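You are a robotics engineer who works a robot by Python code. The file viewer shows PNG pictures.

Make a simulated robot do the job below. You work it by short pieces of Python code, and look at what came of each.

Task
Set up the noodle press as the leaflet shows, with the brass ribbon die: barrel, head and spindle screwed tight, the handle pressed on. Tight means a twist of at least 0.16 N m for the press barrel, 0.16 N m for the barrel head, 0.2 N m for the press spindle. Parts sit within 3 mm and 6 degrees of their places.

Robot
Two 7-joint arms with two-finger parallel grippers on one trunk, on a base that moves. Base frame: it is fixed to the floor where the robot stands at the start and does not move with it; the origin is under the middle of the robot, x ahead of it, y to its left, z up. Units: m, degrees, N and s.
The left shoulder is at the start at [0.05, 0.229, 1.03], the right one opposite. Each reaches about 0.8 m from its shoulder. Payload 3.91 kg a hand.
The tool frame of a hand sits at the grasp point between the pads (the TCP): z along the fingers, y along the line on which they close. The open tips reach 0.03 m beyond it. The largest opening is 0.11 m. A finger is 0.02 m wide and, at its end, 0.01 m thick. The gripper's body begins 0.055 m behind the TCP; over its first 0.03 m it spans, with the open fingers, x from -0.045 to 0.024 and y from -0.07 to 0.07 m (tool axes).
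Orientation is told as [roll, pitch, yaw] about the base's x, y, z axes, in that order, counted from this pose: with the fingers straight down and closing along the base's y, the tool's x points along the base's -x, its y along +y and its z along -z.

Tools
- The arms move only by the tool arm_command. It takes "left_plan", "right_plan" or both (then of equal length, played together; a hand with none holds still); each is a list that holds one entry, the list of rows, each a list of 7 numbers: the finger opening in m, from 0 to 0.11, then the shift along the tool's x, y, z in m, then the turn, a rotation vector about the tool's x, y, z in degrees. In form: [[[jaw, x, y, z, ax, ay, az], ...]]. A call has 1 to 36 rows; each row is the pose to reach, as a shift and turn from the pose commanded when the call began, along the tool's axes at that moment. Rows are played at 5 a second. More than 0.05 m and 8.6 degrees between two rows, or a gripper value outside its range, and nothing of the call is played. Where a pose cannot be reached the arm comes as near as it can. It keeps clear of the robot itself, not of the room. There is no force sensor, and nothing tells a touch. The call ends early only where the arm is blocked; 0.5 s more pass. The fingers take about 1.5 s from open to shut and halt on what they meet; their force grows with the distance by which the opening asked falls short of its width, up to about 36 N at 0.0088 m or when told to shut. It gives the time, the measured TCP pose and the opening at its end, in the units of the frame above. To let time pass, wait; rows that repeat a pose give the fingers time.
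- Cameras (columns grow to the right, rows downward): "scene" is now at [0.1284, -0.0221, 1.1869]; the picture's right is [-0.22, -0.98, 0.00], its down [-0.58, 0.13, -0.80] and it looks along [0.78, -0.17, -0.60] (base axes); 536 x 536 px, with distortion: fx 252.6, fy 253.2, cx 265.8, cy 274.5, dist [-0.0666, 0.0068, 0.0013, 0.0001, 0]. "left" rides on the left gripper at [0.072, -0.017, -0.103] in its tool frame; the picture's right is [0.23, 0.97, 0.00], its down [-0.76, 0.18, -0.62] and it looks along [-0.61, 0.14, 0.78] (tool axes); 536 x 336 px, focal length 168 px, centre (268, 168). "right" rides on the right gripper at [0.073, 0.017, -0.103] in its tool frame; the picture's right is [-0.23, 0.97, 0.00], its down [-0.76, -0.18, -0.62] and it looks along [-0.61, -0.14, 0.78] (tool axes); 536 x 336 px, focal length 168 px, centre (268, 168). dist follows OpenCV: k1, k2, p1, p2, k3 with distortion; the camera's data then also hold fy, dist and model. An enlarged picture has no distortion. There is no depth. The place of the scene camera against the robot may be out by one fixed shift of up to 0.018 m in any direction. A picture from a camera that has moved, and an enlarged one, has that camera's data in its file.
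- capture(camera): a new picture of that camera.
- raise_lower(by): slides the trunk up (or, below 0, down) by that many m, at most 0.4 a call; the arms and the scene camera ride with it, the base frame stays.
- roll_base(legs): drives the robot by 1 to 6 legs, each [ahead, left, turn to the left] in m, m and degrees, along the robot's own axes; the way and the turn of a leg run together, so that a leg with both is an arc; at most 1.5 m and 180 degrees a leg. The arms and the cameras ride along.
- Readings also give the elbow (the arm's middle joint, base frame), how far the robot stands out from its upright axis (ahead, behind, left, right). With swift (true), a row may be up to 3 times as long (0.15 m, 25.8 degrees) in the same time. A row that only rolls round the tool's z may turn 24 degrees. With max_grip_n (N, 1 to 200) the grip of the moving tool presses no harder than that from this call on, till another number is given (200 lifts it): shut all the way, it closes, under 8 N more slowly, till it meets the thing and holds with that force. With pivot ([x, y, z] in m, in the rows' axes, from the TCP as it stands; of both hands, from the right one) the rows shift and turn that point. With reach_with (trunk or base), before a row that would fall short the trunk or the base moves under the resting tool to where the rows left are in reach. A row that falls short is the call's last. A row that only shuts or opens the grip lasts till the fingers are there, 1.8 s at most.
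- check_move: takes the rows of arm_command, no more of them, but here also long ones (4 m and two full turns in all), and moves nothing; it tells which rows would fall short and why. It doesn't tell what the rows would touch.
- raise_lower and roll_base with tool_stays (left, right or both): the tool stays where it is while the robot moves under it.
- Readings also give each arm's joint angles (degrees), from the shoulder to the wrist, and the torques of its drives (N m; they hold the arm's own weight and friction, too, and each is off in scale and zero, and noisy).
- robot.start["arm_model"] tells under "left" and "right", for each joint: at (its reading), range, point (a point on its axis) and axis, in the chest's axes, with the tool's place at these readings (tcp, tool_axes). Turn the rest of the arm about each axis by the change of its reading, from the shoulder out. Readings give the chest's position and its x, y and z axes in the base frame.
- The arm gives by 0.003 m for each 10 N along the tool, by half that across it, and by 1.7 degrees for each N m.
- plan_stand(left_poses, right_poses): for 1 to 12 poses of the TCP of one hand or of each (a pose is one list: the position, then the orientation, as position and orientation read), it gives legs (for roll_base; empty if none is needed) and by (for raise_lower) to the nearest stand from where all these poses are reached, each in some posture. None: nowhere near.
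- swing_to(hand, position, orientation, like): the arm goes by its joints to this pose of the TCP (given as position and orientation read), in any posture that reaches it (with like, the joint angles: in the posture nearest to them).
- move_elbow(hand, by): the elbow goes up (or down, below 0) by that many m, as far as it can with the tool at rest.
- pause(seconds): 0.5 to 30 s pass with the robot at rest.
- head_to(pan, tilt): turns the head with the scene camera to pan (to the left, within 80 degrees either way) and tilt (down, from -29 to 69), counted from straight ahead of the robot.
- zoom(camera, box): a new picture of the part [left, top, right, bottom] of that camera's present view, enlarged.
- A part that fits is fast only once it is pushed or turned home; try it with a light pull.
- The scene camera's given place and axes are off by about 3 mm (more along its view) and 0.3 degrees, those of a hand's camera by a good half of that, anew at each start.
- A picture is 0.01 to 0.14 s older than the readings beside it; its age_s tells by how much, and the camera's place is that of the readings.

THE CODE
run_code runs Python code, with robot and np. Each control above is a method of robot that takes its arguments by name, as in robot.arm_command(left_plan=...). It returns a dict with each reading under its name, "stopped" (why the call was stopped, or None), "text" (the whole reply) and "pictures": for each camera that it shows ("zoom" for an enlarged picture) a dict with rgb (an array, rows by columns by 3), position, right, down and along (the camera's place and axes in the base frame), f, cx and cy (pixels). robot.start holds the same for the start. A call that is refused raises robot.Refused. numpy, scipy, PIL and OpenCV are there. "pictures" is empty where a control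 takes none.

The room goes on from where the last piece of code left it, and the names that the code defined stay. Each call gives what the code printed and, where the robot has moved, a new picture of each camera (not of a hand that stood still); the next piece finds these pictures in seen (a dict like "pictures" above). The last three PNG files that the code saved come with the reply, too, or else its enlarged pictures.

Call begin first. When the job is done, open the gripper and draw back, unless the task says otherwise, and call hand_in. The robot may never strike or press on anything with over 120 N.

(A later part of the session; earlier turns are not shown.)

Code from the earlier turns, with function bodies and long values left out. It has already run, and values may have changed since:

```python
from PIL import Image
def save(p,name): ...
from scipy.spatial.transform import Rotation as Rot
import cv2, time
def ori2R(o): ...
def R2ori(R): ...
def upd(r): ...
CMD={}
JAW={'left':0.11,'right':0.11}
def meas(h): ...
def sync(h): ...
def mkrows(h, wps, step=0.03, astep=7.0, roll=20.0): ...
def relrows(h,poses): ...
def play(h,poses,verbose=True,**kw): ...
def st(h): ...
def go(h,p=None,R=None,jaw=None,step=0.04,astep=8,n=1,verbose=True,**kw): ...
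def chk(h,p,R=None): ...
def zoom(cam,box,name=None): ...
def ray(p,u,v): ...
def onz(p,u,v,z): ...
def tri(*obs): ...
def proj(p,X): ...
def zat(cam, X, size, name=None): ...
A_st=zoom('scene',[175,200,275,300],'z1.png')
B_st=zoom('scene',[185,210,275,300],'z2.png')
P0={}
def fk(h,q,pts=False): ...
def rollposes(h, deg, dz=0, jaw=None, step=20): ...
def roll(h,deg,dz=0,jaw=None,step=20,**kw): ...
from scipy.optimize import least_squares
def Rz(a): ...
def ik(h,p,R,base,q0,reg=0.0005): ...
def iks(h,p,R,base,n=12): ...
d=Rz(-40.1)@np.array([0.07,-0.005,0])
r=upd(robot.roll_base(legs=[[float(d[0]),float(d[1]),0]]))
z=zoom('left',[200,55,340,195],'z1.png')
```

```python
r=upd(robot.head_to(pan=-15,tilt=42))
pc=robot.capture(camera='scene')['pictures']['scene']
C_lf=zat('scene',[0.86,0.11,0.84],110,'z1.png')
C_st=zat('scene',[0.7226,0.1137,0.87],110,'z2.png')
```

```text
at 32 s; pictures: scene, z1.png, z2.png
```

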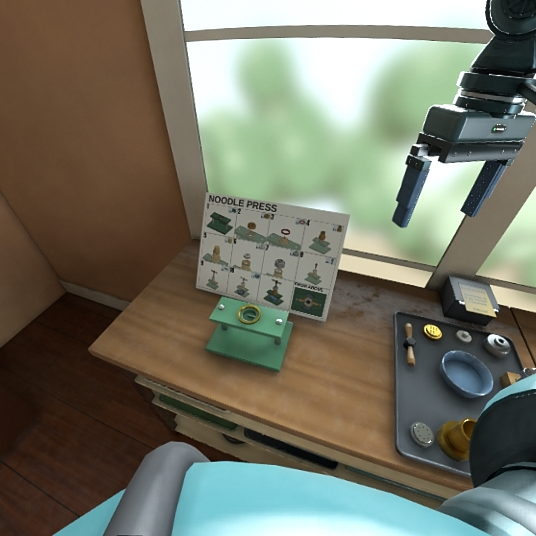

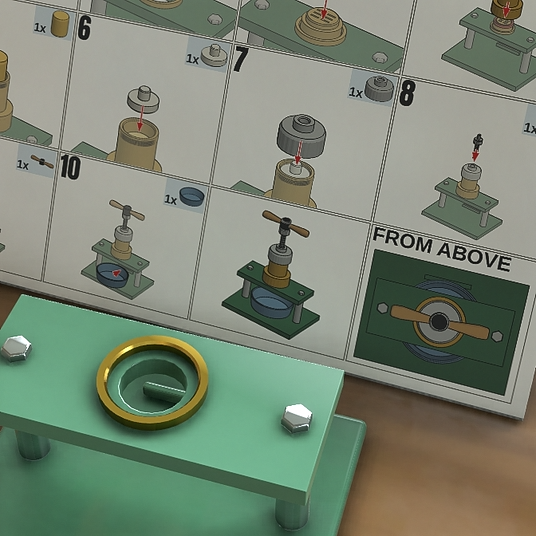

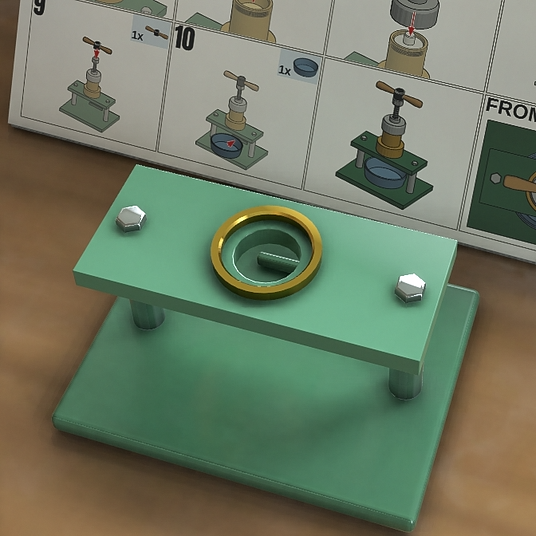

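```python
zoom('scene',[232,205,302,255],'z1.png');zoom('scene',[260,268,330,325],'z2.png');zoom('scene',[195,240,265,305],'z3.png')
```

```text
at 32 s; pictures: z1.png, z2.png, z3.png
```

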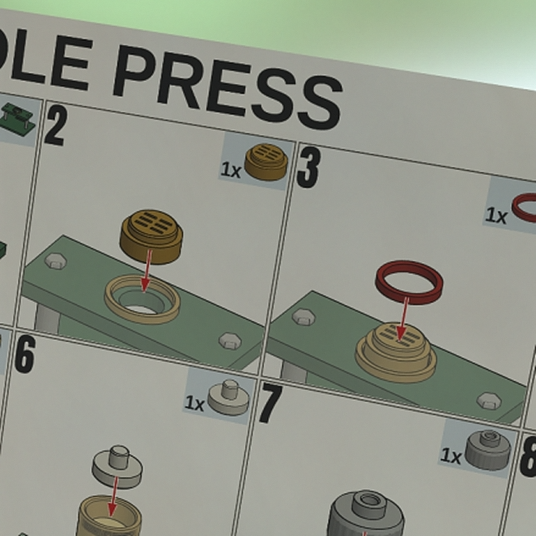

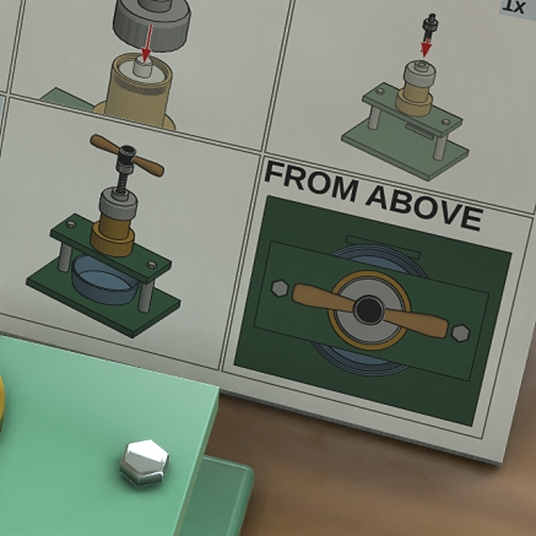

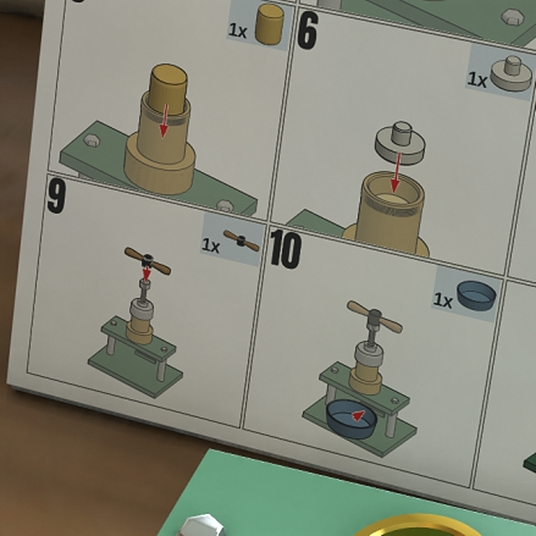

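```python
Bp=dict(pc); 
for k in('position','right','down','along'): Bp[k]=B_st[k]
print(tri((Bp,152,162),(pc,207,192)),tri((Bp,278,156),(pc,349,214)))
print(tri((Bp,162,254),(pc,196,288)),tri((Bp,283,247),(pc,327,321)))
print('ring',tri((B_st,261,221),(C_st,266,248)),tri((A_st,255,180),(C_st,266,248)))
r=upd(robot.swing_to(hand='right',position=[0.72,-0.05,1.15],orientation=[0,0,8],like=[100,35,-100,95,95,-85,80])); sync('right'); print(r['text'])
```

```text
(array([0.9575, 0.3755, 1.0594]), [np.float64(1.4), np.float64(1.4)]) (array([ 0.998 , -0.0404,  1.0607]), [np.float64(0.2), np.float64(0.2)])
(array([0.8213, 0.3786, 0.7757]), [np.float64(3.3), np.float64(3.3)]) (array([ 0.8812, -0.0635,  0.7628]), [np.float64(2.2), np.float64(2.2)])
ring (array([0.7152, 0.1113, 0.8953]), [np.float64(1.3), np.float64(1.3)]) (array([0.716 , 0.1117, 0.8933]), [np.float64(0.8), np.float64(0.8)])
t: 36.1
left_position: [0.3189, 0.3244, 1.3192]
left_orientation: [0.1, -0.2, -84.6]
left_width: 0.1098
left_joint angles: [155.7, 59.9, -119.7, 99.8, -54.5, 113.3, 94.1]
left_joint torques: [7.7, -7.62, 5.43, -3.01, 0.17, 0.0, -0.15]
left_elbow: [0.0492, 0.2989, 1.3794]
right_position: [0.7212, -0.0493, 1.1494]
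right_orientation: [0.2, 0.4, 8.1]
right_width: 0.1102
right_joint angles: [108.4, 51.8, -91.7, 110.4, 105.4, -97.7, 91.7]
right_joint torques: [10.16, -2.43, 5.65, -0.94, -0.08, 0.05, 0.16]
right_elbow: [0.7511, -0.3482, 1.2938]
trunk travel left (down, up): [-0.451, 0.052]
robot x, y, heading: [0.2659, -0.1559, 40.3]
stands out: [0.464, 0.295, 0.559, 0.522]
chest position: [0.266, -0.155, 1.2292]
chest axes: [[0.7632, 0.6462, 0.0], [-0.6462, 0.7632, 0.0001], [0.0, -0.0001, 1.0]]
head pan, tilt: [-15.1, 42.1]
at 36 s; pictures: scene, right
```

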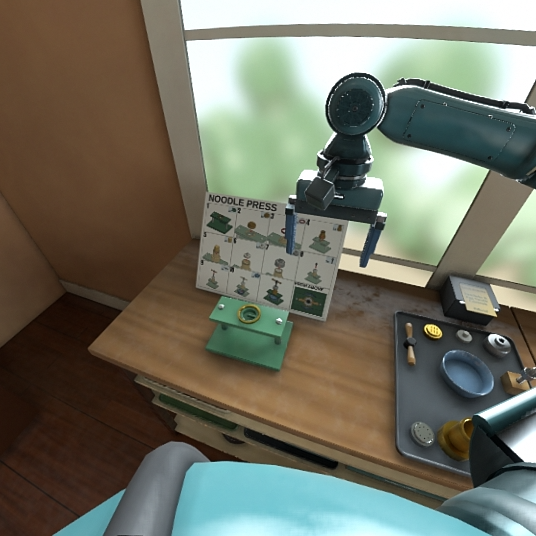

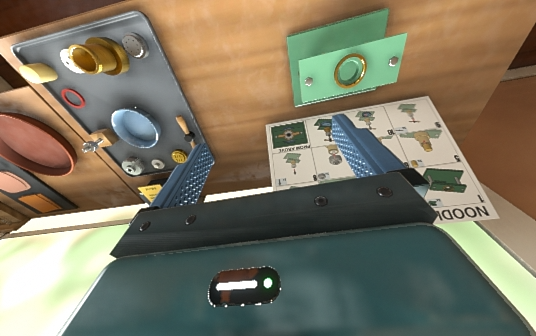

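```python
RING=np.array([0.715,0.111,0.893])
def shot(cam,X,size,name=None):
    p=zat(cam,X,size,name)
    p=dict(p); p['cam']=cam
    if cam!='scene': p['tcp']=meas(cam); p['cmd']=CMD[cam]
    return p
r=go('right',[0.715,0.111,1.1],[0,0,8])
r=go('right',[0.715,0.111,0.97],[0,0,8]); print(r['text'])
CAL=[shot('right',RING,100,'z1.png')]
```

```text
right t 37.8 pos [0.7144 0.109  1.0998] ori [-0.1, -0.3, 8.1] w 0.1102 err mm [-0.6 -2.  -0.2] rot [-0.1 -0.3  0.1] q [100.5, 23.2, -94.5, 81.8, 99.3, -91.3, 90.6]
right t 39.2 pos [0.7134 0.1108 0.9711] ori [-0.1, -0.4, 8.1] w 0.1102 err mm [-1.6 -0.2  1.1] rot [-0.  -0.4  0.1] q [88.5, 22.1, -101.2, 81.1, 90.0, -78.3, 91.4]
t: 39.2
left_position: [0.3188, 0.3242, 1.3195]
left_orientation: [0.1, -0.2, -84.6]
left_width: 0.1098
left_joint angles: [156.1, 60.3, -120.7, 100.8, -54.6, 112.5, 94.1]
left_joint torques: [6.57, -6.81, 5.48, -3.23, 0.11, -0.05, -0.12]
left_elbow: [0.0474, 0.3038, 1.3841]
right_position: [0.7134, 0.1108, 0.9711]
right_orientation: [-0.1, -0.4, 8.1]
right_width: 0.1102
right_joint angles: [88.5, 22.1, -101.2, 81.1, 90.0, -78.3, 91.4]
right_joint torques: [13.91, -0.16, 6.04, 0.62, 0.06, 0.22, 0.08]
right_elbow: [0.744, -0.1805, 1.2212]
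right joints allow a turn about the tool's z of: [80.0, -260.0]
trunk travel left (down, up): [-0.451, 0.052]
robot x, y, heading: [0.2659, -0.1559, 40.3]
stands out: [0.563, 0.295, 0.56, 0.395]
chest position: [0.2671, -0.1546, 1.2353]
chest axes: [[0.7632, 0.6462, 0.0002], [-0.6462, 0.7632, 0.0], [-0.0001, -0.0001, 1.0]]
head pan, tilt: [-15.1, 42.1]
at 39 s; pictures: scene, right, z1.png
```

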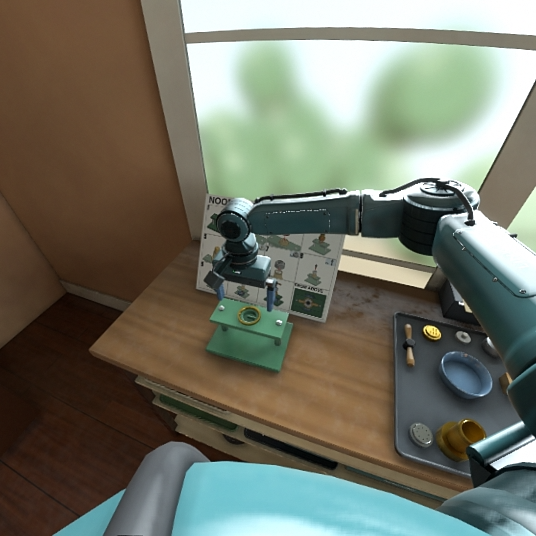

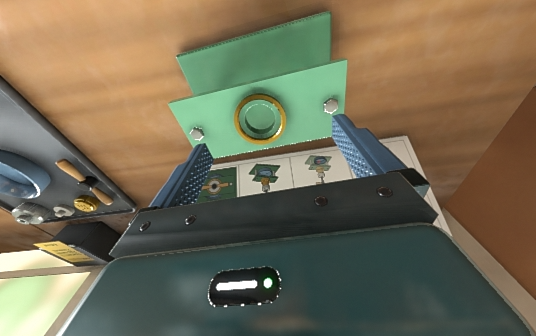

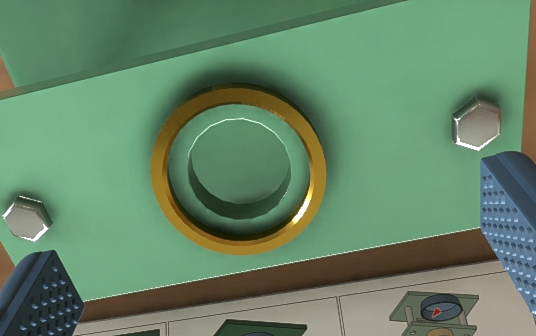

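```python
# the true commanded pose after swing_to was the asked one: carry my relative moves over to it
ps,Rs=np.array([0.7212,-0.0493,1.1494]),ori2R([0.2,0.4,8.1]); pt,Rt=np.array([0.72,-0.05,1.15]),ori2R([0,0,8])
pn,Rn=CMD['right']; CMD['right']=(pt+Rt@Rs.T@(pn-ps),Rt@Rs.T@Rn); print(CMD['right'][0],R2ori(CMD['right'][1]))
CAL=[]
go('right',[0.715,0.111,0.97],[0,0,8]); CAL.append(shot('right',RING,130))
for a in (-70,115,45,45,45,45):
    roll('right',a); CAL.append(shot('right',RING,130))
go('right',[0.715,0.111,1.03]); CAL.append(shot('right',RING,110))
for a in (-90,-90,-90):
    roll('right',a); CAL.append(shot('right',RING,110))
def mosaic(ims,name,cols=2):
    ims=[i['rgb'] if isinstance(i,dict) else i for i in ims]
    H=max(i.shape[0] for i in ims);W=max(i.shape[1] for i in ims);rows=-(-len(ims)//cols)
    M=np.zeros((H*rows,W*cols,3),np.uint8)
    for k,i in enumerate(ims): M[k//cols*H:k//cols*H+i.shape[0],k%cols*W:k%cols*W+i.shape[1]]=i
    Image.fromarray(M).save(name)
mosaic(CAL[:6],'m1.png');mosaic(CAL[6:],'m2.png')
```

```text
[0.7154 0.1099 0.9702] [-0.1993 -0.4003  7.9014]
right t 39.7 pos [0.7136 0.1118 0.9701] ori [-0.1, -0.2, 8.1] w 0.1102 err mm [-1.4  0.8  0.1] rot [-0.1 -0.2  0.1] q [88.3, 21.9, -101.2, 80.9, 90.0, -78.2, 91.4]
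right t 41.2 pos [0.7145 0.1113 0.9712] ori [0.1, 0.0, -62.1] w 0.1102 err mm [-0.5  0.3  1.2] rot [ 0.  -0.1 -0.1] q [88.6, 22.2, -101.4, 80.9, 90.6, -78.0, 161.1]
right t 42.9 pos [0.7156 0.1107 0.9703] ori [0.1, 0.0, 53.3] w 0.1102 err mm [ 0.6 -0.3  0.3] rot [0.1 0.1 0.3] q [87.4, 22.3, -100.5, 80.6, 89.6, -78.1, 45.6]
right t 43.8 pos [0.7159 0.1113 0.9699] ori [0.3, -0.1, 98.0] w 0.1102 err mm [ 0.9  0.3 -0.1] rot [0.1 0.3 0. ] q [86.6, 22.2, -100.0, 80.2, 89.1, -78.3, 0.5]
right t 44.9 pos [0.7161 0.1104 0.9711] ori [-0.1, -0.2, 143.1] w 0.1102 err mm [ 1.1 -0.6  1.1] rot [0.2 0.1 0.1] q [86.8, 22.5, -99.4, 80.7, 88.9, -78.8, -44.3]
right t 46.0 pos [0.7156 0.1103 0.9708] ori [0.1, -0.2, -172.1] w 0.1102 err mm [ 0.6 -0.7  0.8] rot [-0.1  0.2 -0.1] q [85.6, 22.2, -98.9, 80.0, 87.9, -79.0, -89.3]
right t 47.0 pos [0.7155 0.1121 0.9693] ori [0.2, -0.2, -127.0] w 0.1102 err mm [ 0.5  1.1 -0.7] rot [-0.3 -0.   0. ] q [85.4, 21.9, -98.8, 79.8, 87.6, -79.2, -134.4]
right t 48.0 pos [0.7156 0.1114 1.0297] ori [0.0, 0.0, -127.1] w 0.1102 err mm [ 0.6  0.4 -0.3] rot [ 0.  -0.  -0.1] q [90.4, 23.2, -95.7, 82.4, 91.1, -84.6, -133.5]
right t 49.5 pos [0.7168 0.111  1.0302] ori [0.0, 0.0, 142.6] w 0.1102 err mm [1.8 0.  0.2] rot [ 0.  -0.  -0.4] q [89.3, 23.2, -94.7, 82.1, 90.1, -85.0, -43.5]
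right t 51.0 pos [0.7167 0.1111 1.0297] ori [-0.1, 0.0, 52.7] w 0.1102 err mm [ 1.7  0.1 -0.3] rot [-0.1 -0.1 -0.3] q [86.7, 23.3, -91.0, 82.2, 87.2, -87.4, 46.4]
right t 52.3 pos [0.717  0.111  1.0304] ori [-0.1, 0.0, -37.0] w 0.1102 err mm [2.  0.  0.4] rot [-0.1  0.1 -0. ] q [83.4, 23.2, -86.0, 81.9, 84.0, -90.8, 135.9]
at 52 s; pictures: scene, right, m1.png, m2.png
```

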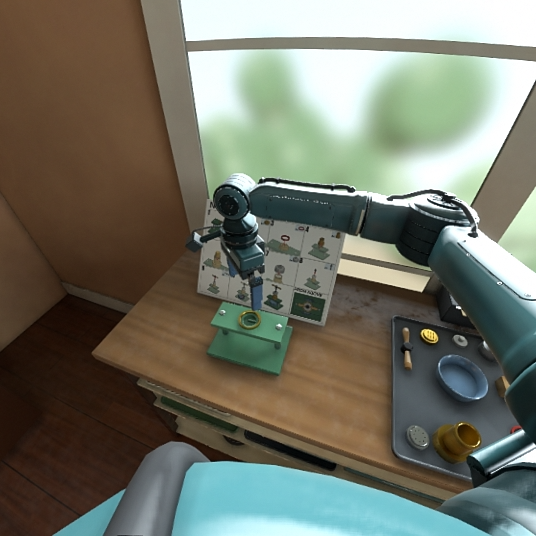

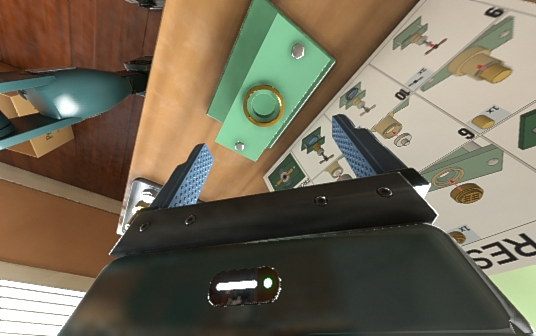

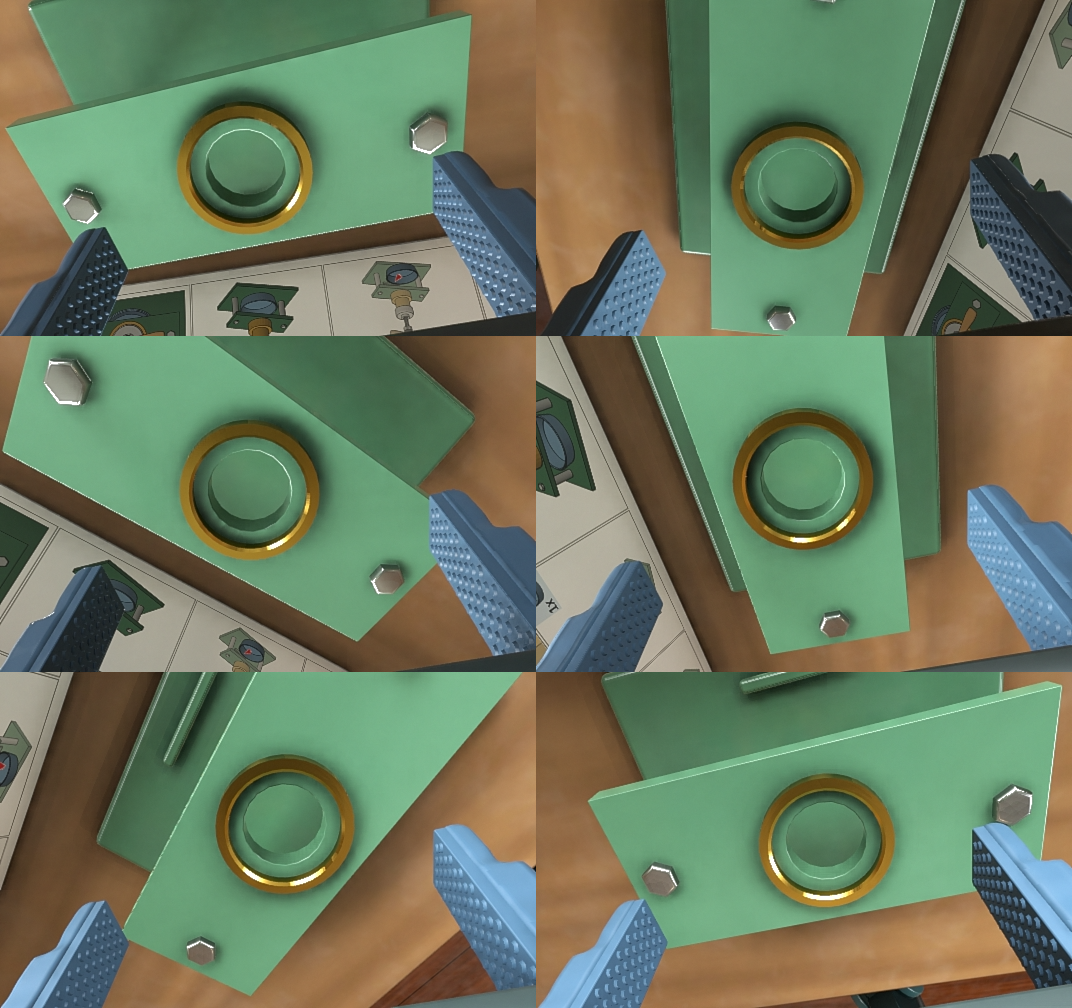

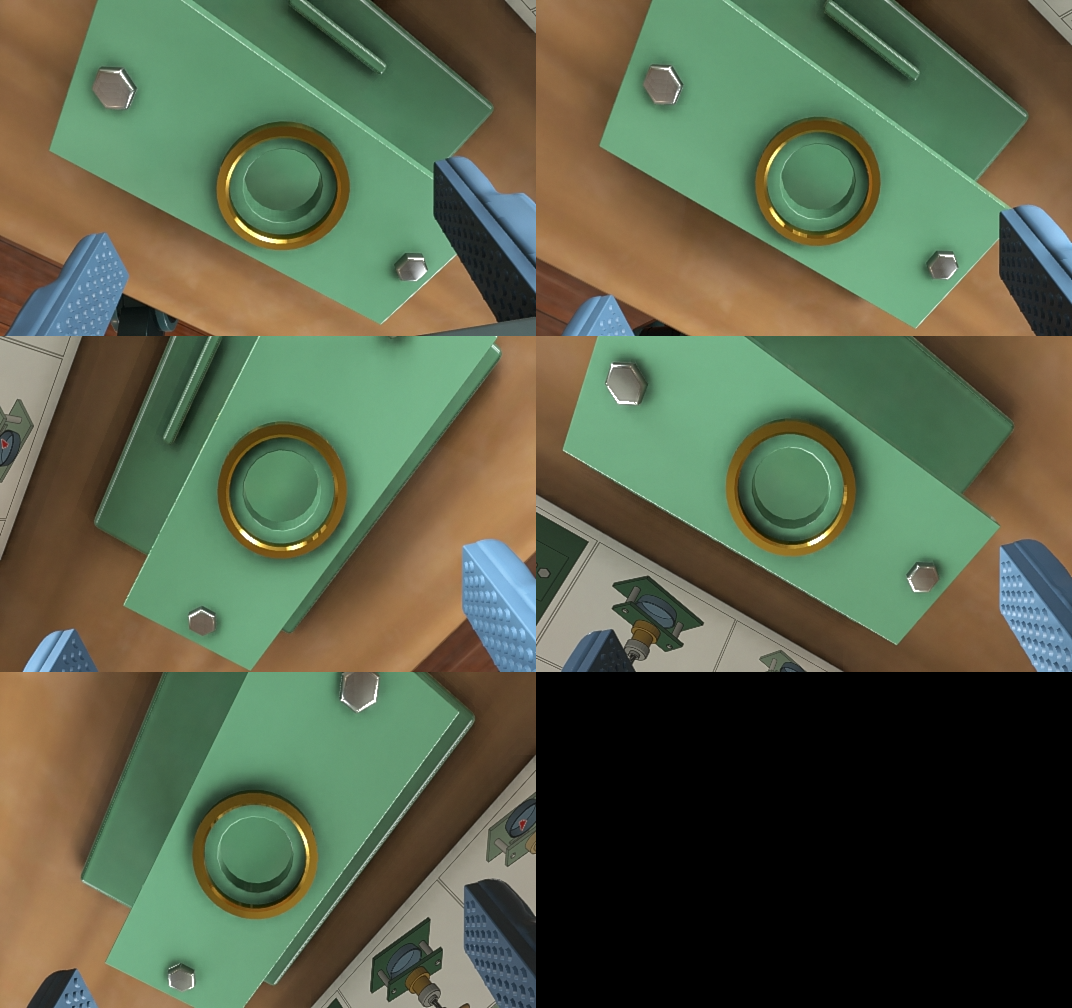

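```python
from scipy.ndimage import map_coordinates, gaussian_filter
def camR(p): 
    M=np.array([p['right'],p['down'],p['along']],float).T
    U,_,Vt=np.linalg.svd(M); return U@Vt
def withpose(p,pos,Rc):
    q=dict(p); q['position']=pos; q['right'],q['down'],q['along']=Rc.T; return q
for p in CAL[:4]:
    pt,Rt=p['tcp']; print(Rt.T@(p['position']-pt), (Rt.T@camR(p)).T.ravel(), p['f'],p['cx'],p['cy'])
# hand-picked points: bolts (R = robot's right, L) and plate corners
off=lambda k,u,v:(u-(k%2)*536, v-((k if k<6 else k-6)//2)*336)
pk={0:dict(bR=(80,206),bL=(429,133),FR=(7,128),FL=(471,15)),
1:dict(bR=(781,318),FR=(711,329)),
2:dict(bR=(68,381),bL=(387,578),BR=(2,452),BL=(357,641)),
3:dict(bL=(833,624),BL=(772,654),FL=(909,630)),
4:dict(bL=(201,951),FL=(249,996)),
5:dict(bL=(659,879),bR=(1012,805),BL=(589,800),BR=(1061,686)),
6:dict(bL=(114,88),bR=(411,267),FL=(50,150),FR=(381,324)),
7:dict(bL=(662,84),bR=(942,265),FL=(600,146),FR=(916,328)),
8:dict(bL=(201,621),BL=(124,604)),
9:dict(bR=(626,383),bL=(922,578),BR=(563,451),BL=(896,645),FL=(999,524)),
10:dict(bR=(181,977),FR=(106,962))}
for n in ['bR','bL','FR','FL','BR','BL']:
    print(n,*tri(*[(CAL[k],*off(k,*d[n])) for k,d in pk.items() if n in d]))
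```

```text
[ 0.073   0.0163 -0.1035] [-0.2279  0.9737  0.0002 -0.7601 -0.1777 -0.625  -0.6086 -0.1426  0.7806] 435.2 267.5 291.5
[ 0.0716  0.0176 -0.1023] [-0.225   0.9743  0.0017 -0.7625 -0.175  -0.6229 -0.6066 -0.1415  0.7823] 435.2 269.0 294.4
[ 0.0734  0.0157 -0.104 ] [-0.2292  0.9734 -0.0023 -0.7606 -0.1805 -0.6236 -0.6074 -0.1412  0.7817] 435.2 264.1 294.1
[ 0.0752  0.0168 -0.1044] [-0.2259  0.9742 -0.0021 -0.7624 -0.1781 -0.6221 -0.6064 -0.1389  0.7829] 435.2 266.4 289.2
bR [0.7237 0.0266 0.8972] [np.float64(1.0), np.float64(1.2), np.float64(1.3), np.float64(0.2), np.float64(1.2), np.float64(0.6), np.float64(1.0), np.float64(0.8)]
bL [0.7045 0.177  0.8972] [np.float64(0.2), np.float64(0.6), np.float64(1.5), np.float64(0.5), np.float64(0.2), np.float64(1.5), np.float64(1.1), np.float64(0.9), np.float64(0.2)]
FR [0.6884 0.0079 0.8956] [np.float64(0.5), np.float64(0.6), np.float64(1.2), np.float64(0.6), np.float64(0.9)]
FL [0.6647 0.1863 0.8948] [np.float64(0.4), np.float64(0.8), np.float64(0.9), np.float64(1.1), np.float64(0.7), np.float64(0.7)]
BR [0.7632 0.0174 0.8971] [np.float64(1.4), np.float64(0.3), np.float64(1.4)]
BL [0.7405 0.1955 0.8958] [np.float64(1.0), np.float64(0.8), np.float64(0.4), np.float64(0.1), np.float64(0.7)]
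at 52 s; pictures: none, as the robot has not moved
```

```python
def prep(p):
    if 'lab' not in p:
        lab=cv2.cvtColor(p['rgb'],cv2.COLOR_RGB2LAB).astype(float); lab[...,0]*=0.6
        p['lab']=gaussian_filter(lab,(0.7,0.7,0))
    return p['lab']
def edge_search(p,uv,nrm,rng_px,wL=1.0,thr=1.5):
    lab=prep(p);H,W=lab.shape[:2]
    s=np.arange(-rng_px-1,rng_px+1.01,0.25)
    tan=np.stack([-nrm[:,1],nrm[:,0]],1); V=0
    for tt in(-1,0,1):
        P=uv[:,None,:]+s[None,:,None]*nrm[:,None,:]+tt*tan[:,None,:]
        V=V+np.stack([map_coordinates(lab[...,c],[P[...,1]-0.5+OFFS,P[...,0]-0.5+OFFS],order=1,mode='nearest') for c in range(3)],-1)/3
    V[...,0]*=wL
    G=np.linalg.norm(V[:,8:]-V[:,:-8],axis=-1)/2; sm=s[4:-4]
    i=np.argmax(G*(1-0.3*(sm/rng_px)**2),1); g=G[np.arange(len(i)),i]
    # centroid round the peak
    w=np.clip(G-0.6*g[:,None],0,None)*(np.abs(sm[None]-sm[i][:,None])<=1.5)
    d=(w*sm).sum(1)/(w.sum(1)+1e-9)
    ok=(g>thr)&(uv[:,0]>4)&(uv[:,0]<W-4)&(uv[:,1]>4)&(uv[:,1]<H-4)&(np.abs(d)<rng_px-0.3)
    return uv+d[:,None]*nrm,ok
OFFS=0.5   # pixel centres at whole numbers
def overlay(p,curves,name=None,scale=2,pts=None):
    im=cv2.resize(p['rgb'],None,fx=scale,fy=scale,interpolation=cv2.INTER_CUBIC).copy()
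    cols=[(255,0,255),(0,255,255),(255,255,0),(255,0,0),(0,0,255),(0,255,0)]
    for k,X in enumerate(curves):
        for u,v in proj(p,X):
            if abs(u)<5000 and abs(v)<5000: cv2.circle(im,(int(round((u+.5)*scale-.5)),int(round((v+.5)*scale-.5))),1,cols[k%6],-1)
    if name: Image.fromarray(im).save(name)
    return im
def circ(c,r,z=None,n=60,a0=0,a1=360):
    a=np.radians(np.linspace(a0,a1,n,endpoint=False)); 
    return np.stack([c[0]+r*np.cos(a),c[1]+r*np.sin(a),np.full(n,c[2] if z is None else z)],1)
# stand model: cx,cy,yaw,zt,a,b,Ro,Ri,h,Rh
def stand_curves(m,campos):
    cx,cy,yaw,zt,a,b,Ro,Ri,h,Rh=m; Rm=Rz(yaw); c=np.array([cx,cy,zt]); X=[];Tn=[];kind=[]
    for s in(-1,1):
        t=np.linspace(-.93,.93,30); X.append(c+(Rm@np.stack([s*b+0*t,a*t,0*t])).T); Tn.append(np.tile(Rm[:,1],(30,1))); kind+= [0]*30
        t=np.linspace(-.85,.85,14); X.append(c+(Rm@np.stack([b*t,s*a+0*t,0*t])).T); Tn.append(np.tile(Rm[:,0],(14,1))); kind+=[0]*14
    an=np.radians(np.arange(0,360,8)); n=np.stack([np.cos(an),np.sin(an),0*an],1); tg=np.stack([-np.sin(an),np.cos(an),0*an],1)
    d=(campos-c)[:2]; face=n[:,:2]@d
    X.append(c+Ro*n+np.outer(face<Ro,[0,0,h])); X.append(c+Ri*n+np.outer(face>Ri,[0,0,h])); Tn+=[tg,tg]; kind+=[1]*90
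    return np.vstack(X),np.vstack(Tn),np.array(kind)
E0p=np.mean([p['tcp'][1].T@(p['position']-p['tcp'][0]) for p in CAL],0)
E0R=Rot.from_matrix([p['tcp'][1].T@camR(p) for p in CAL]).mean().as_matrix(); print(E0p,E0R.T)
E0p=np.array([0.073,0.017,-0.103])*0.5+E0p*0.5
def tcp_prior(p,Ep=None,ER=None):
    Rc=camR(p); R2=Rc@E0R.T; p2=p['position']-R2@E0p
    p1,R1=p['tcp']
    return (p1+p2)/2,Rot.from_matrix([R1,R2]).mean().as_matrix()
def campic(p,tp,tR,Ep,ER): return withpose(p,tp+tR@Ep,tR@ER)
rv=lambda v:Rot.from_rotvec(v,degrees=True).as_matrix()
PRI=[tcp_prior(p) for p in CAL]; N=len(CAL)
def unpack(x):
    m=x[:10]*SC; Ep=E0p+x[10:13]/1000; ER=rv(x[13:16])@E0R
    Ts=[(PRI[k][0]+x[16+6*k:19+6*k]/1000,rv(x[19+6*k:22+6*k])@PRI[k][1]) for k in range(N)]
    return m,Ep,ER,Ts
SC=np.array([1e-3,1e-3,1,1e-3,1e-3,1e-3,1e-3,1e-3,1e-3,1e-3])
x=np.r_[714.1,101.8,7.3,895,90,38,28.5,22.5,5,17,np.zeros(6+6*N)]
def find(p,X,Tn,rpx,wL=1.0):
    uv=proj(p,X); t=proj(p,X+Tn*1e-4)-uv; t/=np.linalg.norm(t,axis=1)[:,None]; n=np.stack([-t[:,1],t[:,0]],1)
    e,ok=edge_search(p,uv,n,rpx,wL); return e,n,ok
for p in CAL: prep(p)
for rpx in(7,4,2.5):
    m,Ep,ER,Ts=unpack(x); obs=[]
    for k,p in enumerate(CAL):
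        q=campic(p,*Ts[k],Ep,ER); X,Tn,kind=stand_curves(m,p['position']); obs.append(find(q,X,Tn,rpx,0.4))
    def f(x):
        m,Ep,ER,Ts=unpack(x); R=[]
        for k,p in enumerate(CAL):
            e,n,ok=obs[k]; X=stand_curves(m,p['position'])[0]
            r=((proj(campic(p,*Ts[k],Ep,ER),X)-e)*n).sum(1)[ok]/0.5
            R.append(0.5*np.sign(r)*np.sqrt(2*np.log1p(r*r/2)))
        y=x[16:].reshape(N,6)
        return np.r_[np.concatenate(R),x[10:13]/2,x[13:16]/0.25,(y[:,:3]/0.5).ravel(),(y[:,3:]/0.08).ravel(),(x[9]-17)]
    s=least_squares(f,x,max_nfev=12); x=s.x; print(rpx,s.cost,x[:16])
print(x[16:].reshape(N,6))
m,Ep,ER,Ts=unpack(x)
mosaic([overlay(campic(CAL[k],*Ts[k],Ep,ER),[stand_curves(m,CAL[k]['position'])[0]]) for k in(0,3)],'m1.png',1)
```

```text
[ 0.0725  0.017  -0.1038] [[-0.2268  0.9739 -0.0001]
 [-0.7617 -0.1774 -0.6232]
 [-0.607  -0.1412  0.7821]]
7 310.5529610604863 [714.4452 102.1441   7.4423 898.5156  89.3667  37.7367  27.6592  23.42
   5.6591  17.       0.2463   1.0061   0.1142   0.2984  -0.3861  -0.0197]
4 274.06783832593806 [714.4183 102.1538   7.4536 898.6243  89.3148  37.7021  27.6655  23.4286
   5.5958  17.       0.2448   1.0813   0.1191   0.3203  -0.3898  -0.0236]
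2.5 195.19631495216362 [714.4062 102.1524   7.4428 898.627   89.2954  37.6751  27.6839  23.366
   5.561   17.       0.0926   1.02     0.1223   0.3059  -0.3588  -0.0237]
[[ 0.3567  0.0233  0.3103 -0.0083  0.0094 -0.0167]
 [ 0.0851 -0.5431  0.207  -0.0238  0.0165  0.0066]
 [-0.0883  0.3368 -1.0276  0.0177  0.0289 -0.0058]
 [-0.0647  0.5258  0.0332  0.0234  0.0223 -0.005 ]
 [-0.1921  0.6564 -0.0658  0.0328  0.0133 -0.0044]
 [ 0.7662  0.4468  0.0665  0.0379  0.014   0.0101]
 [ 0.449   0.1453  0.5065  0.0216  0.0209  0.0114]
 [-0.0441 -0.4261  0.1557 -0.0359  0.0294 -0.012 ]
 [-0.1064 -0.81    0.0914 -0.0449  0.0236  0.0024]
 [-0.3549 -0.2064  0.0514  0.0013  0.0432  0.0503]
 [-0.8053 -0.1486 -0.3283 -0.0185  0.0586 -0.0369]]
at 52 s; pictures: m1.png
```

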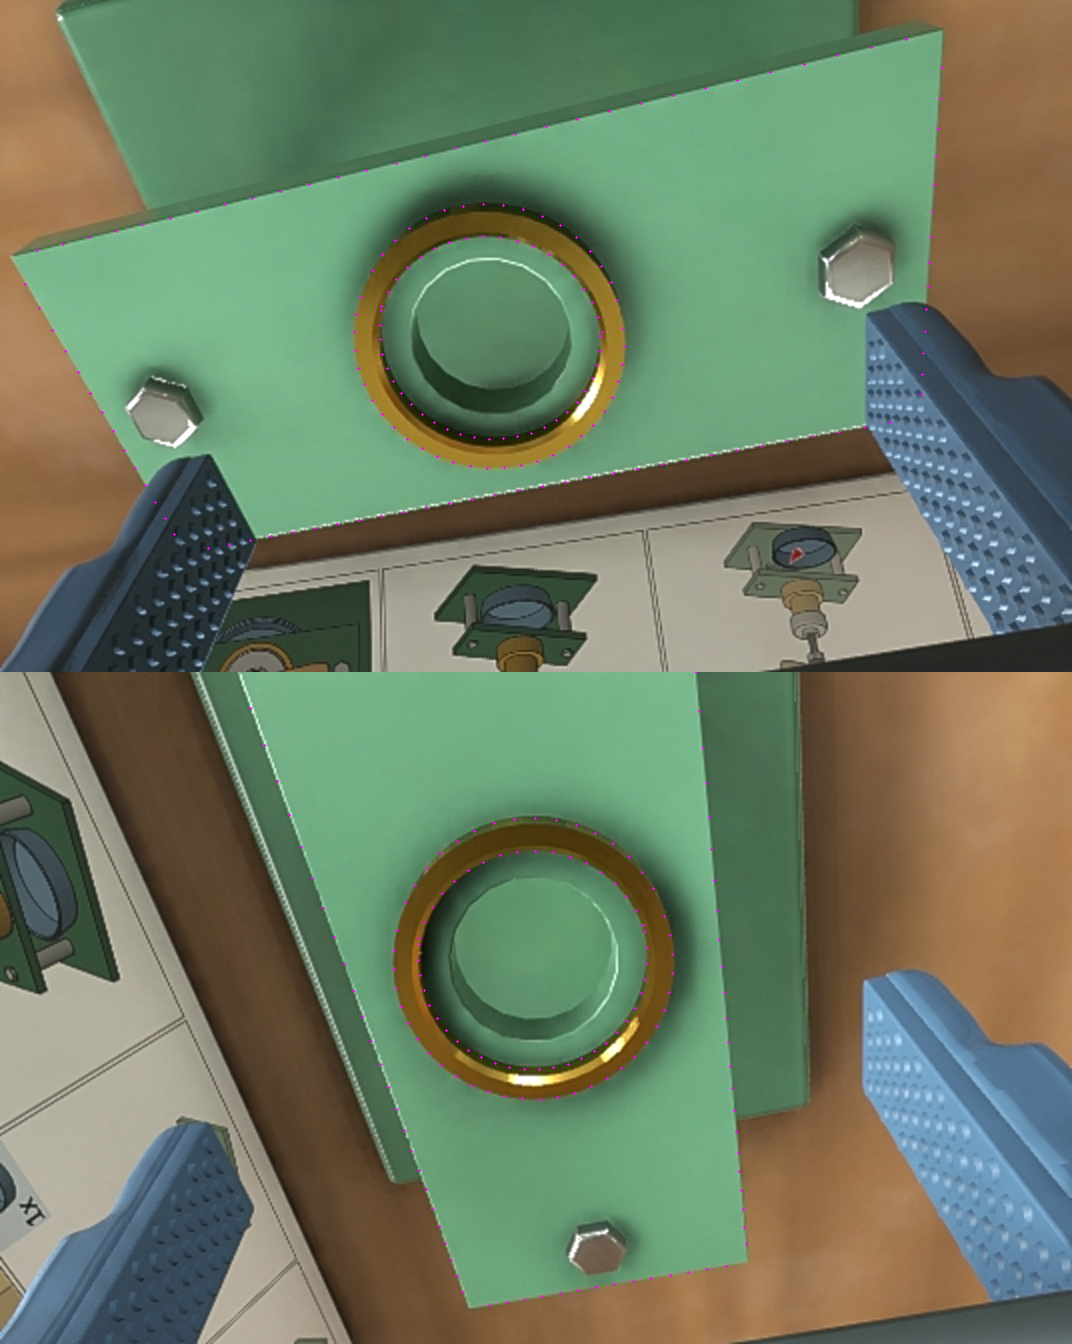

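```python
EP,ERr=Ep.copy(),ER.copy(); STAND=m.copy()
def cal(p):
    if p['cam']!='right': return p
    tp,tR=tcp_prior(p); q=campic(p,tp,tR,EP,ERr); q['tp'],q['tR']=tp,tR; return q
def rshot(X,size,name=None): return cal(shot('right',X,size,name))
def rfull(name=None):
    p=dict(robot.capture(camera='right')['pictures']['right']); p['cam']='right'; p['tcp']=meas('right'); p['cmd']=CMD['right']
    if name: save(p,name)
    return cal(p)
PP={k:v+np.array([-0.008,-0.011,0.007]) for k,v in P0.items()}
go('right',[0.75,-0.1,1.05],[0,0,8])
r=go('right',[0.88,-0.35,1.0],[0,0,8]); print(r['text'])
```

```text
right t 54.0 pos [ 0.7513 -0.1     1.0501] ori [-0.1, -0.2, 8.4] w 0.1102 err mm [ 1.3 -0.   0.1] rot [-0.1 -0.2  0.4] q [81.7, 63.3, -82.2, 116.0, 86.6, -92.0, 84.5]
right t 56.2 pos [ 0.8789 -0.3485  0.997 ] ori [-0.1, -0.1, 8.1] w 0.1102 err mm [-1.1  1.5 -3. ] rot [-0.1 -0.1  0.1] q [69.8, 94.1, -82.6, 97.1, 89.7, -77.2, 35.4]
t: 56.2
left_position: [0.3187, 0.3247, 1.319]
left_orientation: [0.1, -0.2, -84.6]
left_width: 0.1098
left_joint angles: [155.2, 62.1, -121.1, 103.5, -55.9, 110.8, 94.8]
left_joint torques: [7.23, -7.72, 6.13, -3.12, 0.2, -0.02, -0.13]
left_elbow: [0.0427, 0.3042, 1.3924]
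right_position: [0.8789, -0.3485, 0.997]
right_orientation: [-0.1, -0.1, 8.1]
right_width: 0.1102
right_joint angles: [69.8, 94.1, -82.6, 97.1, 89.7, -77.2, 35.4]
right_joint torques: [4.93, 3.77, 6.17, 0.76, -0.07, 0.04, 0.13]
right_elbow: [0.6534, -0.5355, 1.254]
right joints allow a turn about the tool's z of: [130.0, -200.0]
trunk travel left (down, up): [-0.471, 0.032]
robot x, y, heading: [0.2658, -0.1559, 40.3]
stands out: [0.414, 0.295, 0.565, 0.609]
chest position: [0.2662, -0.1547, 1.2508]
chest axes: [[0.7631, 0.6462, -0.0001], [-0.6462, 0.7631, -0.0002], [0.0, 0.0002, 1.0]]
head pan, tilt: [-15.1, 42.1]
at 56 s; pictures: scene, right
```

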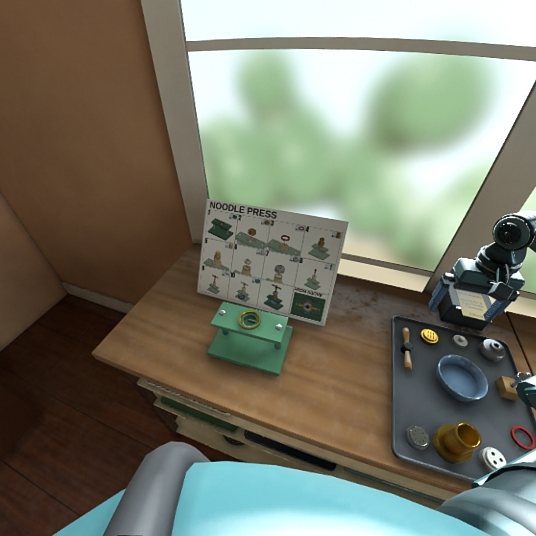

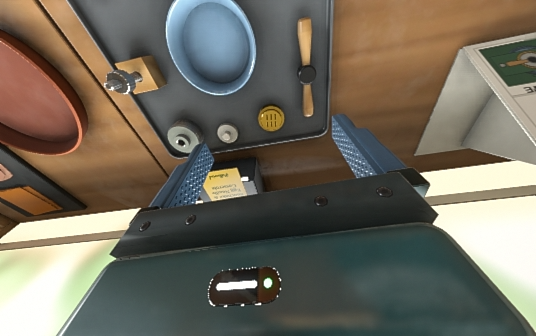

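```python
def hold(h,n=3,**kw): return play(h,[(CMD[h][0],CMD[h][1],JAW[h])]*n,**kw)
hold('right')
V={k:[] for k in PP}
def survey(keys,size=60):
    for k in keys: V[k].append(rshot(PP[k]-[0,0,0.008],size if not isinstance(size,dict) else size[k]))
SZ=dict(die=56,piston=56,head=66,spindle=110,bowl=130,barrel=130,seal=70,dough=90,handle=140,steeldie=60,whitedie=60)
survey(['die','piston','head','handle','bowl','spindle'],SZ)
go('right',[0.923,-0.35,0.93]); hold('right')
survey(['die','piston','head','handle','bowl','spindle'],SZ)
roll('right',90); hold('right'); survey(['die','handle'],SZ)
roll('right',-180); hold('right'); survey(['die','piston','head'],SZ)
mosaic(V['die'],'m1.png'); mosaic(V['piston']+V['head'],'m2.png'); mosaic(V['handle']+V['spindle'],'m3.png')
```

```text
right t 56.9 pos [ 0.8788 -0.3482  0.9971] ori [-0.2, -0.1, 8.1] w 0.1102 err mm [-1.2  1.8 -2.9] rot [-0.2 -0.1  0.1] q [69.8, 94.1, -82.6, 97.2, 89.6, -77.2, 35.5]
right t 58.1 pos [ 0.9223 -0.3505  0.9287] ori [-0.2, -0.1, 8.1] w 0.1102 err mm [-0.7 -0.5 -1.3] rot [-0.2 -0.1  0.1] q [64.1, 84.0, -85.9, 80.8, 90.7, -68.2, 28.9]
right t 58.8 pos [ 0.9226 -0.3504  0.929 ] ori [-0.2, -0.1, 8.1] w 0.1102 err mm [-0.4 -0.4 -1. ] rot [-0.2 -0.1  0.1] q [64.2, 84.1, -85.9, 80.9, 90.6, -68.2, 28.9]
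right t 60.3 pos [ 0.9237 -0.3491  0.9289] ori [0.0, -0.3, 98.4] w 0.1102 err mm [ 0.7  0.9 -1.1] rot [0.3 0.  0.4] q [60.5, 84.0, -81.7, 80.4, 90.8, -68.6, -62.2]
right t 60.9 pos [ 0.9236 -0.3493  0.9288] ori [0.0, -0.3, 98.2] w 0.1102 err mm [ 0.6  0.7 -1.2] rot [0.3 0.  0.2] q [60.5, 84.0, -81.7, 80.4, 90.8, -68.6, -61.9]
right t 63.9 pos [ 0.9224 -0.3507  0.9302] ori [-0.3, 0.1, -82.1] w 0.1102 err mm [-0.6 -0.7  0.2] rot [ 0.1  0.3 -0.1] q [54.1, 83.8, -74.2, 80.3, 89.9, -69.8, 118.4]
right t 64.5 pos [ 0.9222 -0.351   0.93  ] ori [-0.3, 0.1, -82.0] w 0.1102 err mm [-0.8 -1.   0. ] rot [0.1 0.3 0. ] q [54.1, 83.9, -74.3, 80.4, 89.9, -69.8, 118.2]
at 65 s; pictures: scene, right, m1.png, m2.png, m3.png
```

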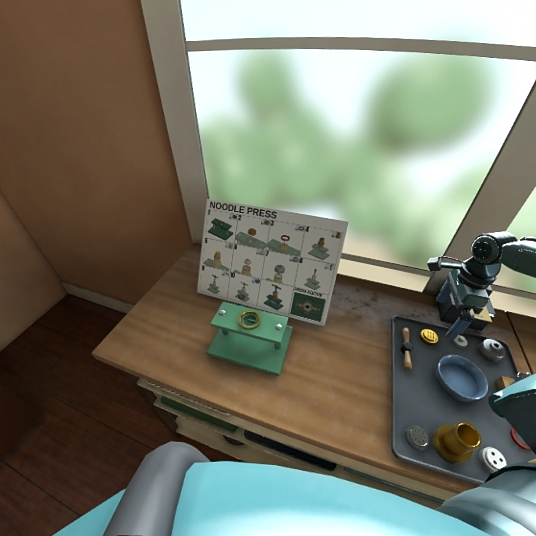

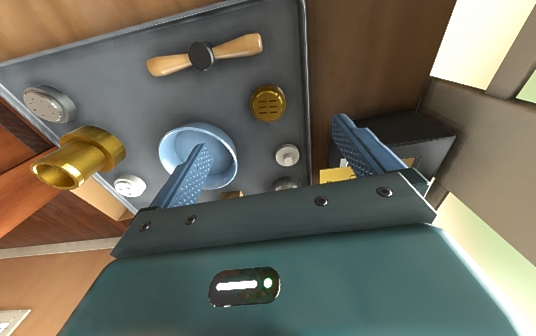

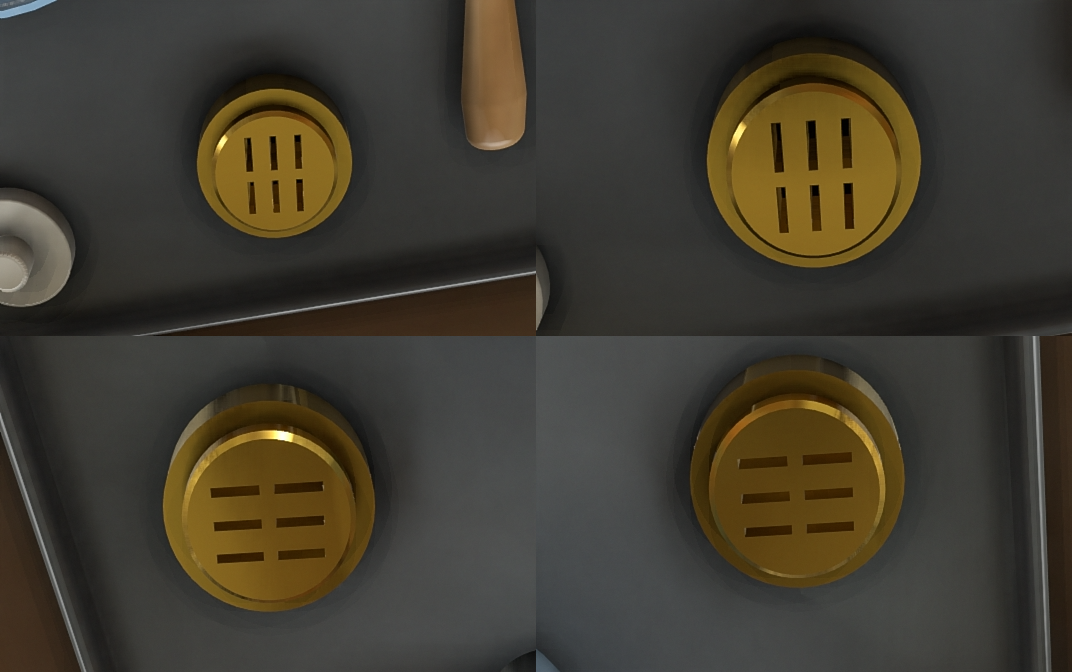

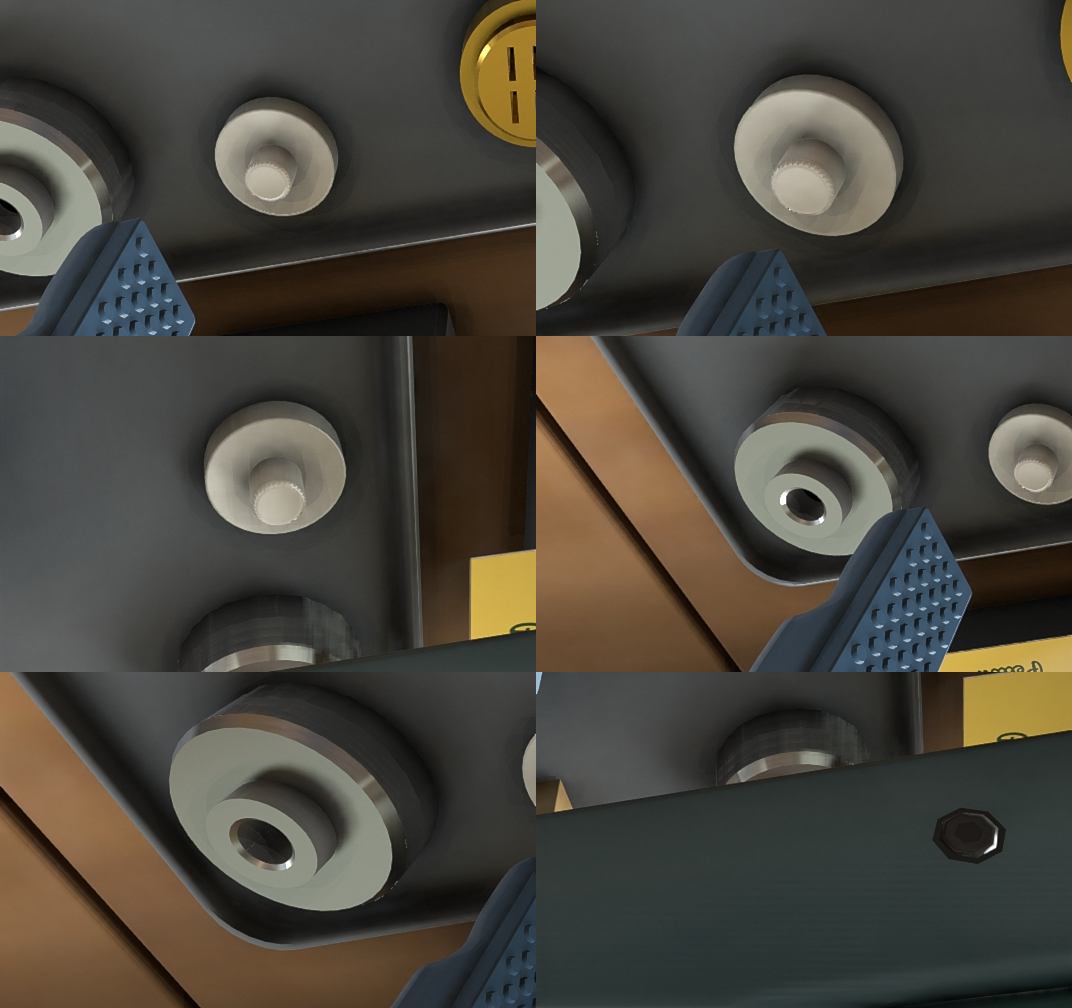

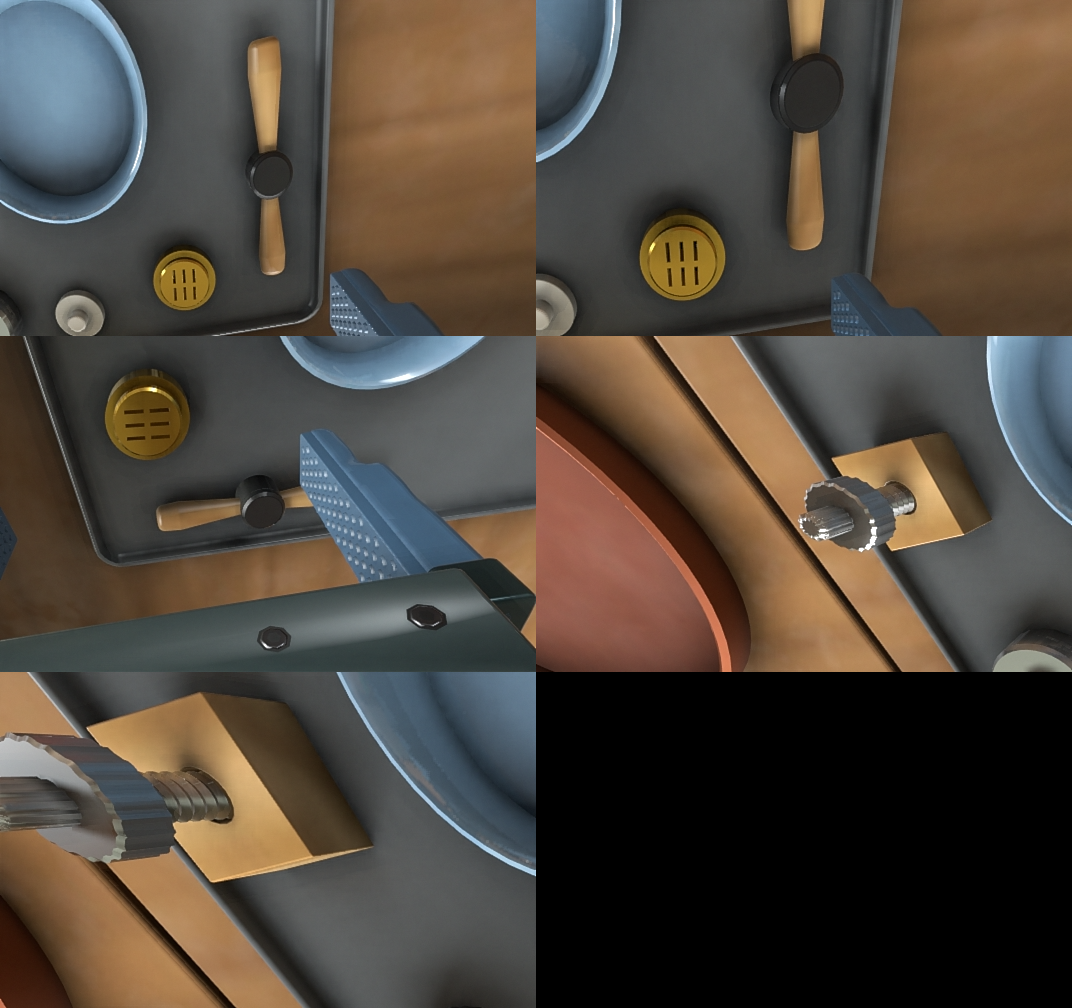

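```python
D=V['die']
print(tri((D[0],274,174.5),(D[1],277.5,175),(D[2],268,187),(D[3],261,159)))
def fitcirc(obs,c0,r0):
    # obs: list of (pic,[(u,v),...]) on one level circle -> centre, radius
    def f(x):
        R=[]
        for p,uvs in obs:
            for u,v in uvs: R.append(np.linalg.norm(onz(p,u,v,x[2])[:2]-x[:2])-x[3])
        return np.array(R)*1000
    s=least_squares(f,np.r_[c0,r0],x_scale=1e-3); return s.x,np.round(np.std(s.fun),2)
def shift(k,pts,cols=2,H=336): return [(u-(k%cols)*536,v-(k//cols)*H) for u,v in pts]
# shoulder's outer edge
ob=[(D[0],[(197,165),(352,160),(274,238),(274,88)]),(D[1],shift(1,[(707,160),(921,158),(814,267),(814,53)])),(D[2],shift(2,[(163,510),(375,505),(268,611),(270,402)])),(D[3],shift(3,[(690,478),(904,476),(797,588),(797,370)]))]
print('shoulder',fitcirc(ob,[0.923,-0.35,0.82],0.022))
ob=[(D[0],[(274,74)]),(D[1],shift(1,[(814,38)])),(D[2],shift(2,[(272,383),(200,408),(340,405)])),(D[3],shift(3,[(797,355),(735,372),(860,373)]))]
c=fitcirc([(D[0],[(197,165),(352,160),(274,238),(274,88)]),(D[1],shift(1,[(707,160),(921,158),(814,267),(814,53)])),(D[2],shift(2,[(163,510),(375,505),(268,611),(270,402)])),(D[3],shift(3,[(690,478),(904,476),(797,588),(797,370)]))],[0.923,-0.35,0.82],0.022)[0]
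def zfor(p,u,v,c,r,zs=np.arange(0.78,1.1,0.0001)):
    o,d=ray(p,u,v); P=o+np.outer((zs-o[2])/d[2],d); e=np.linalg.norm(P[:,:2]-np.array(c)[:2],axis=1)-r
    return [round(float(zs[i]),4) for i in np.where(e[1:]*e[:-1]<0)[0]]
for p,uvs in ob: print([zfor(p,u,v,c,c[3]) for u,v in uvs])
ob=[(D[1],shift(1,[(731,175),(897,175),(814,256),(814,91)])),(D[2],shift(2,[(187,523),(351,521),(268,601),(270,440)])),(D[3],shift(3,[(714,495),(880,492),(797,575),(797,408)]))]
print('top',fitcirc(ob,[0.923,-0.35,0.825],0.017))
zt=0.829
for p,a,b in[(D[1],(811-536,121),(817-536,231)),(D[2],(214,526-336),(324,521-336)),(D[3],(743-536,498-336),(853-536,493-336))]:
    d=onz(p,*a,zt)-onz(p,*b,zt); print(np.degrees(np.arctan2(d[1],d[0])))
```

```text
(array([ 0.9229, -0.3475,  0.8261]), [np.float64(0.3), np.float64(0.5), np.float64(0.5), np.float64(0.8)])
shoulder (array([ 0.9229, -0.3475,  0.821 ,  0.0223]), np.float64(0.4))
[[0.8089]]
[[0.8106]]
[[0.8082], [0.805], [0.8029]]
[[0.8062], [0.7985], [0.8047]]
top (array([ 0.9229, -0.3473,  0.827 ,  0.0169]), np.float64(0.46))
178.4358642223798
-2.2331067039943258
177.7002233903914
at 65 s; pictures: none, as the robot has not moved
```

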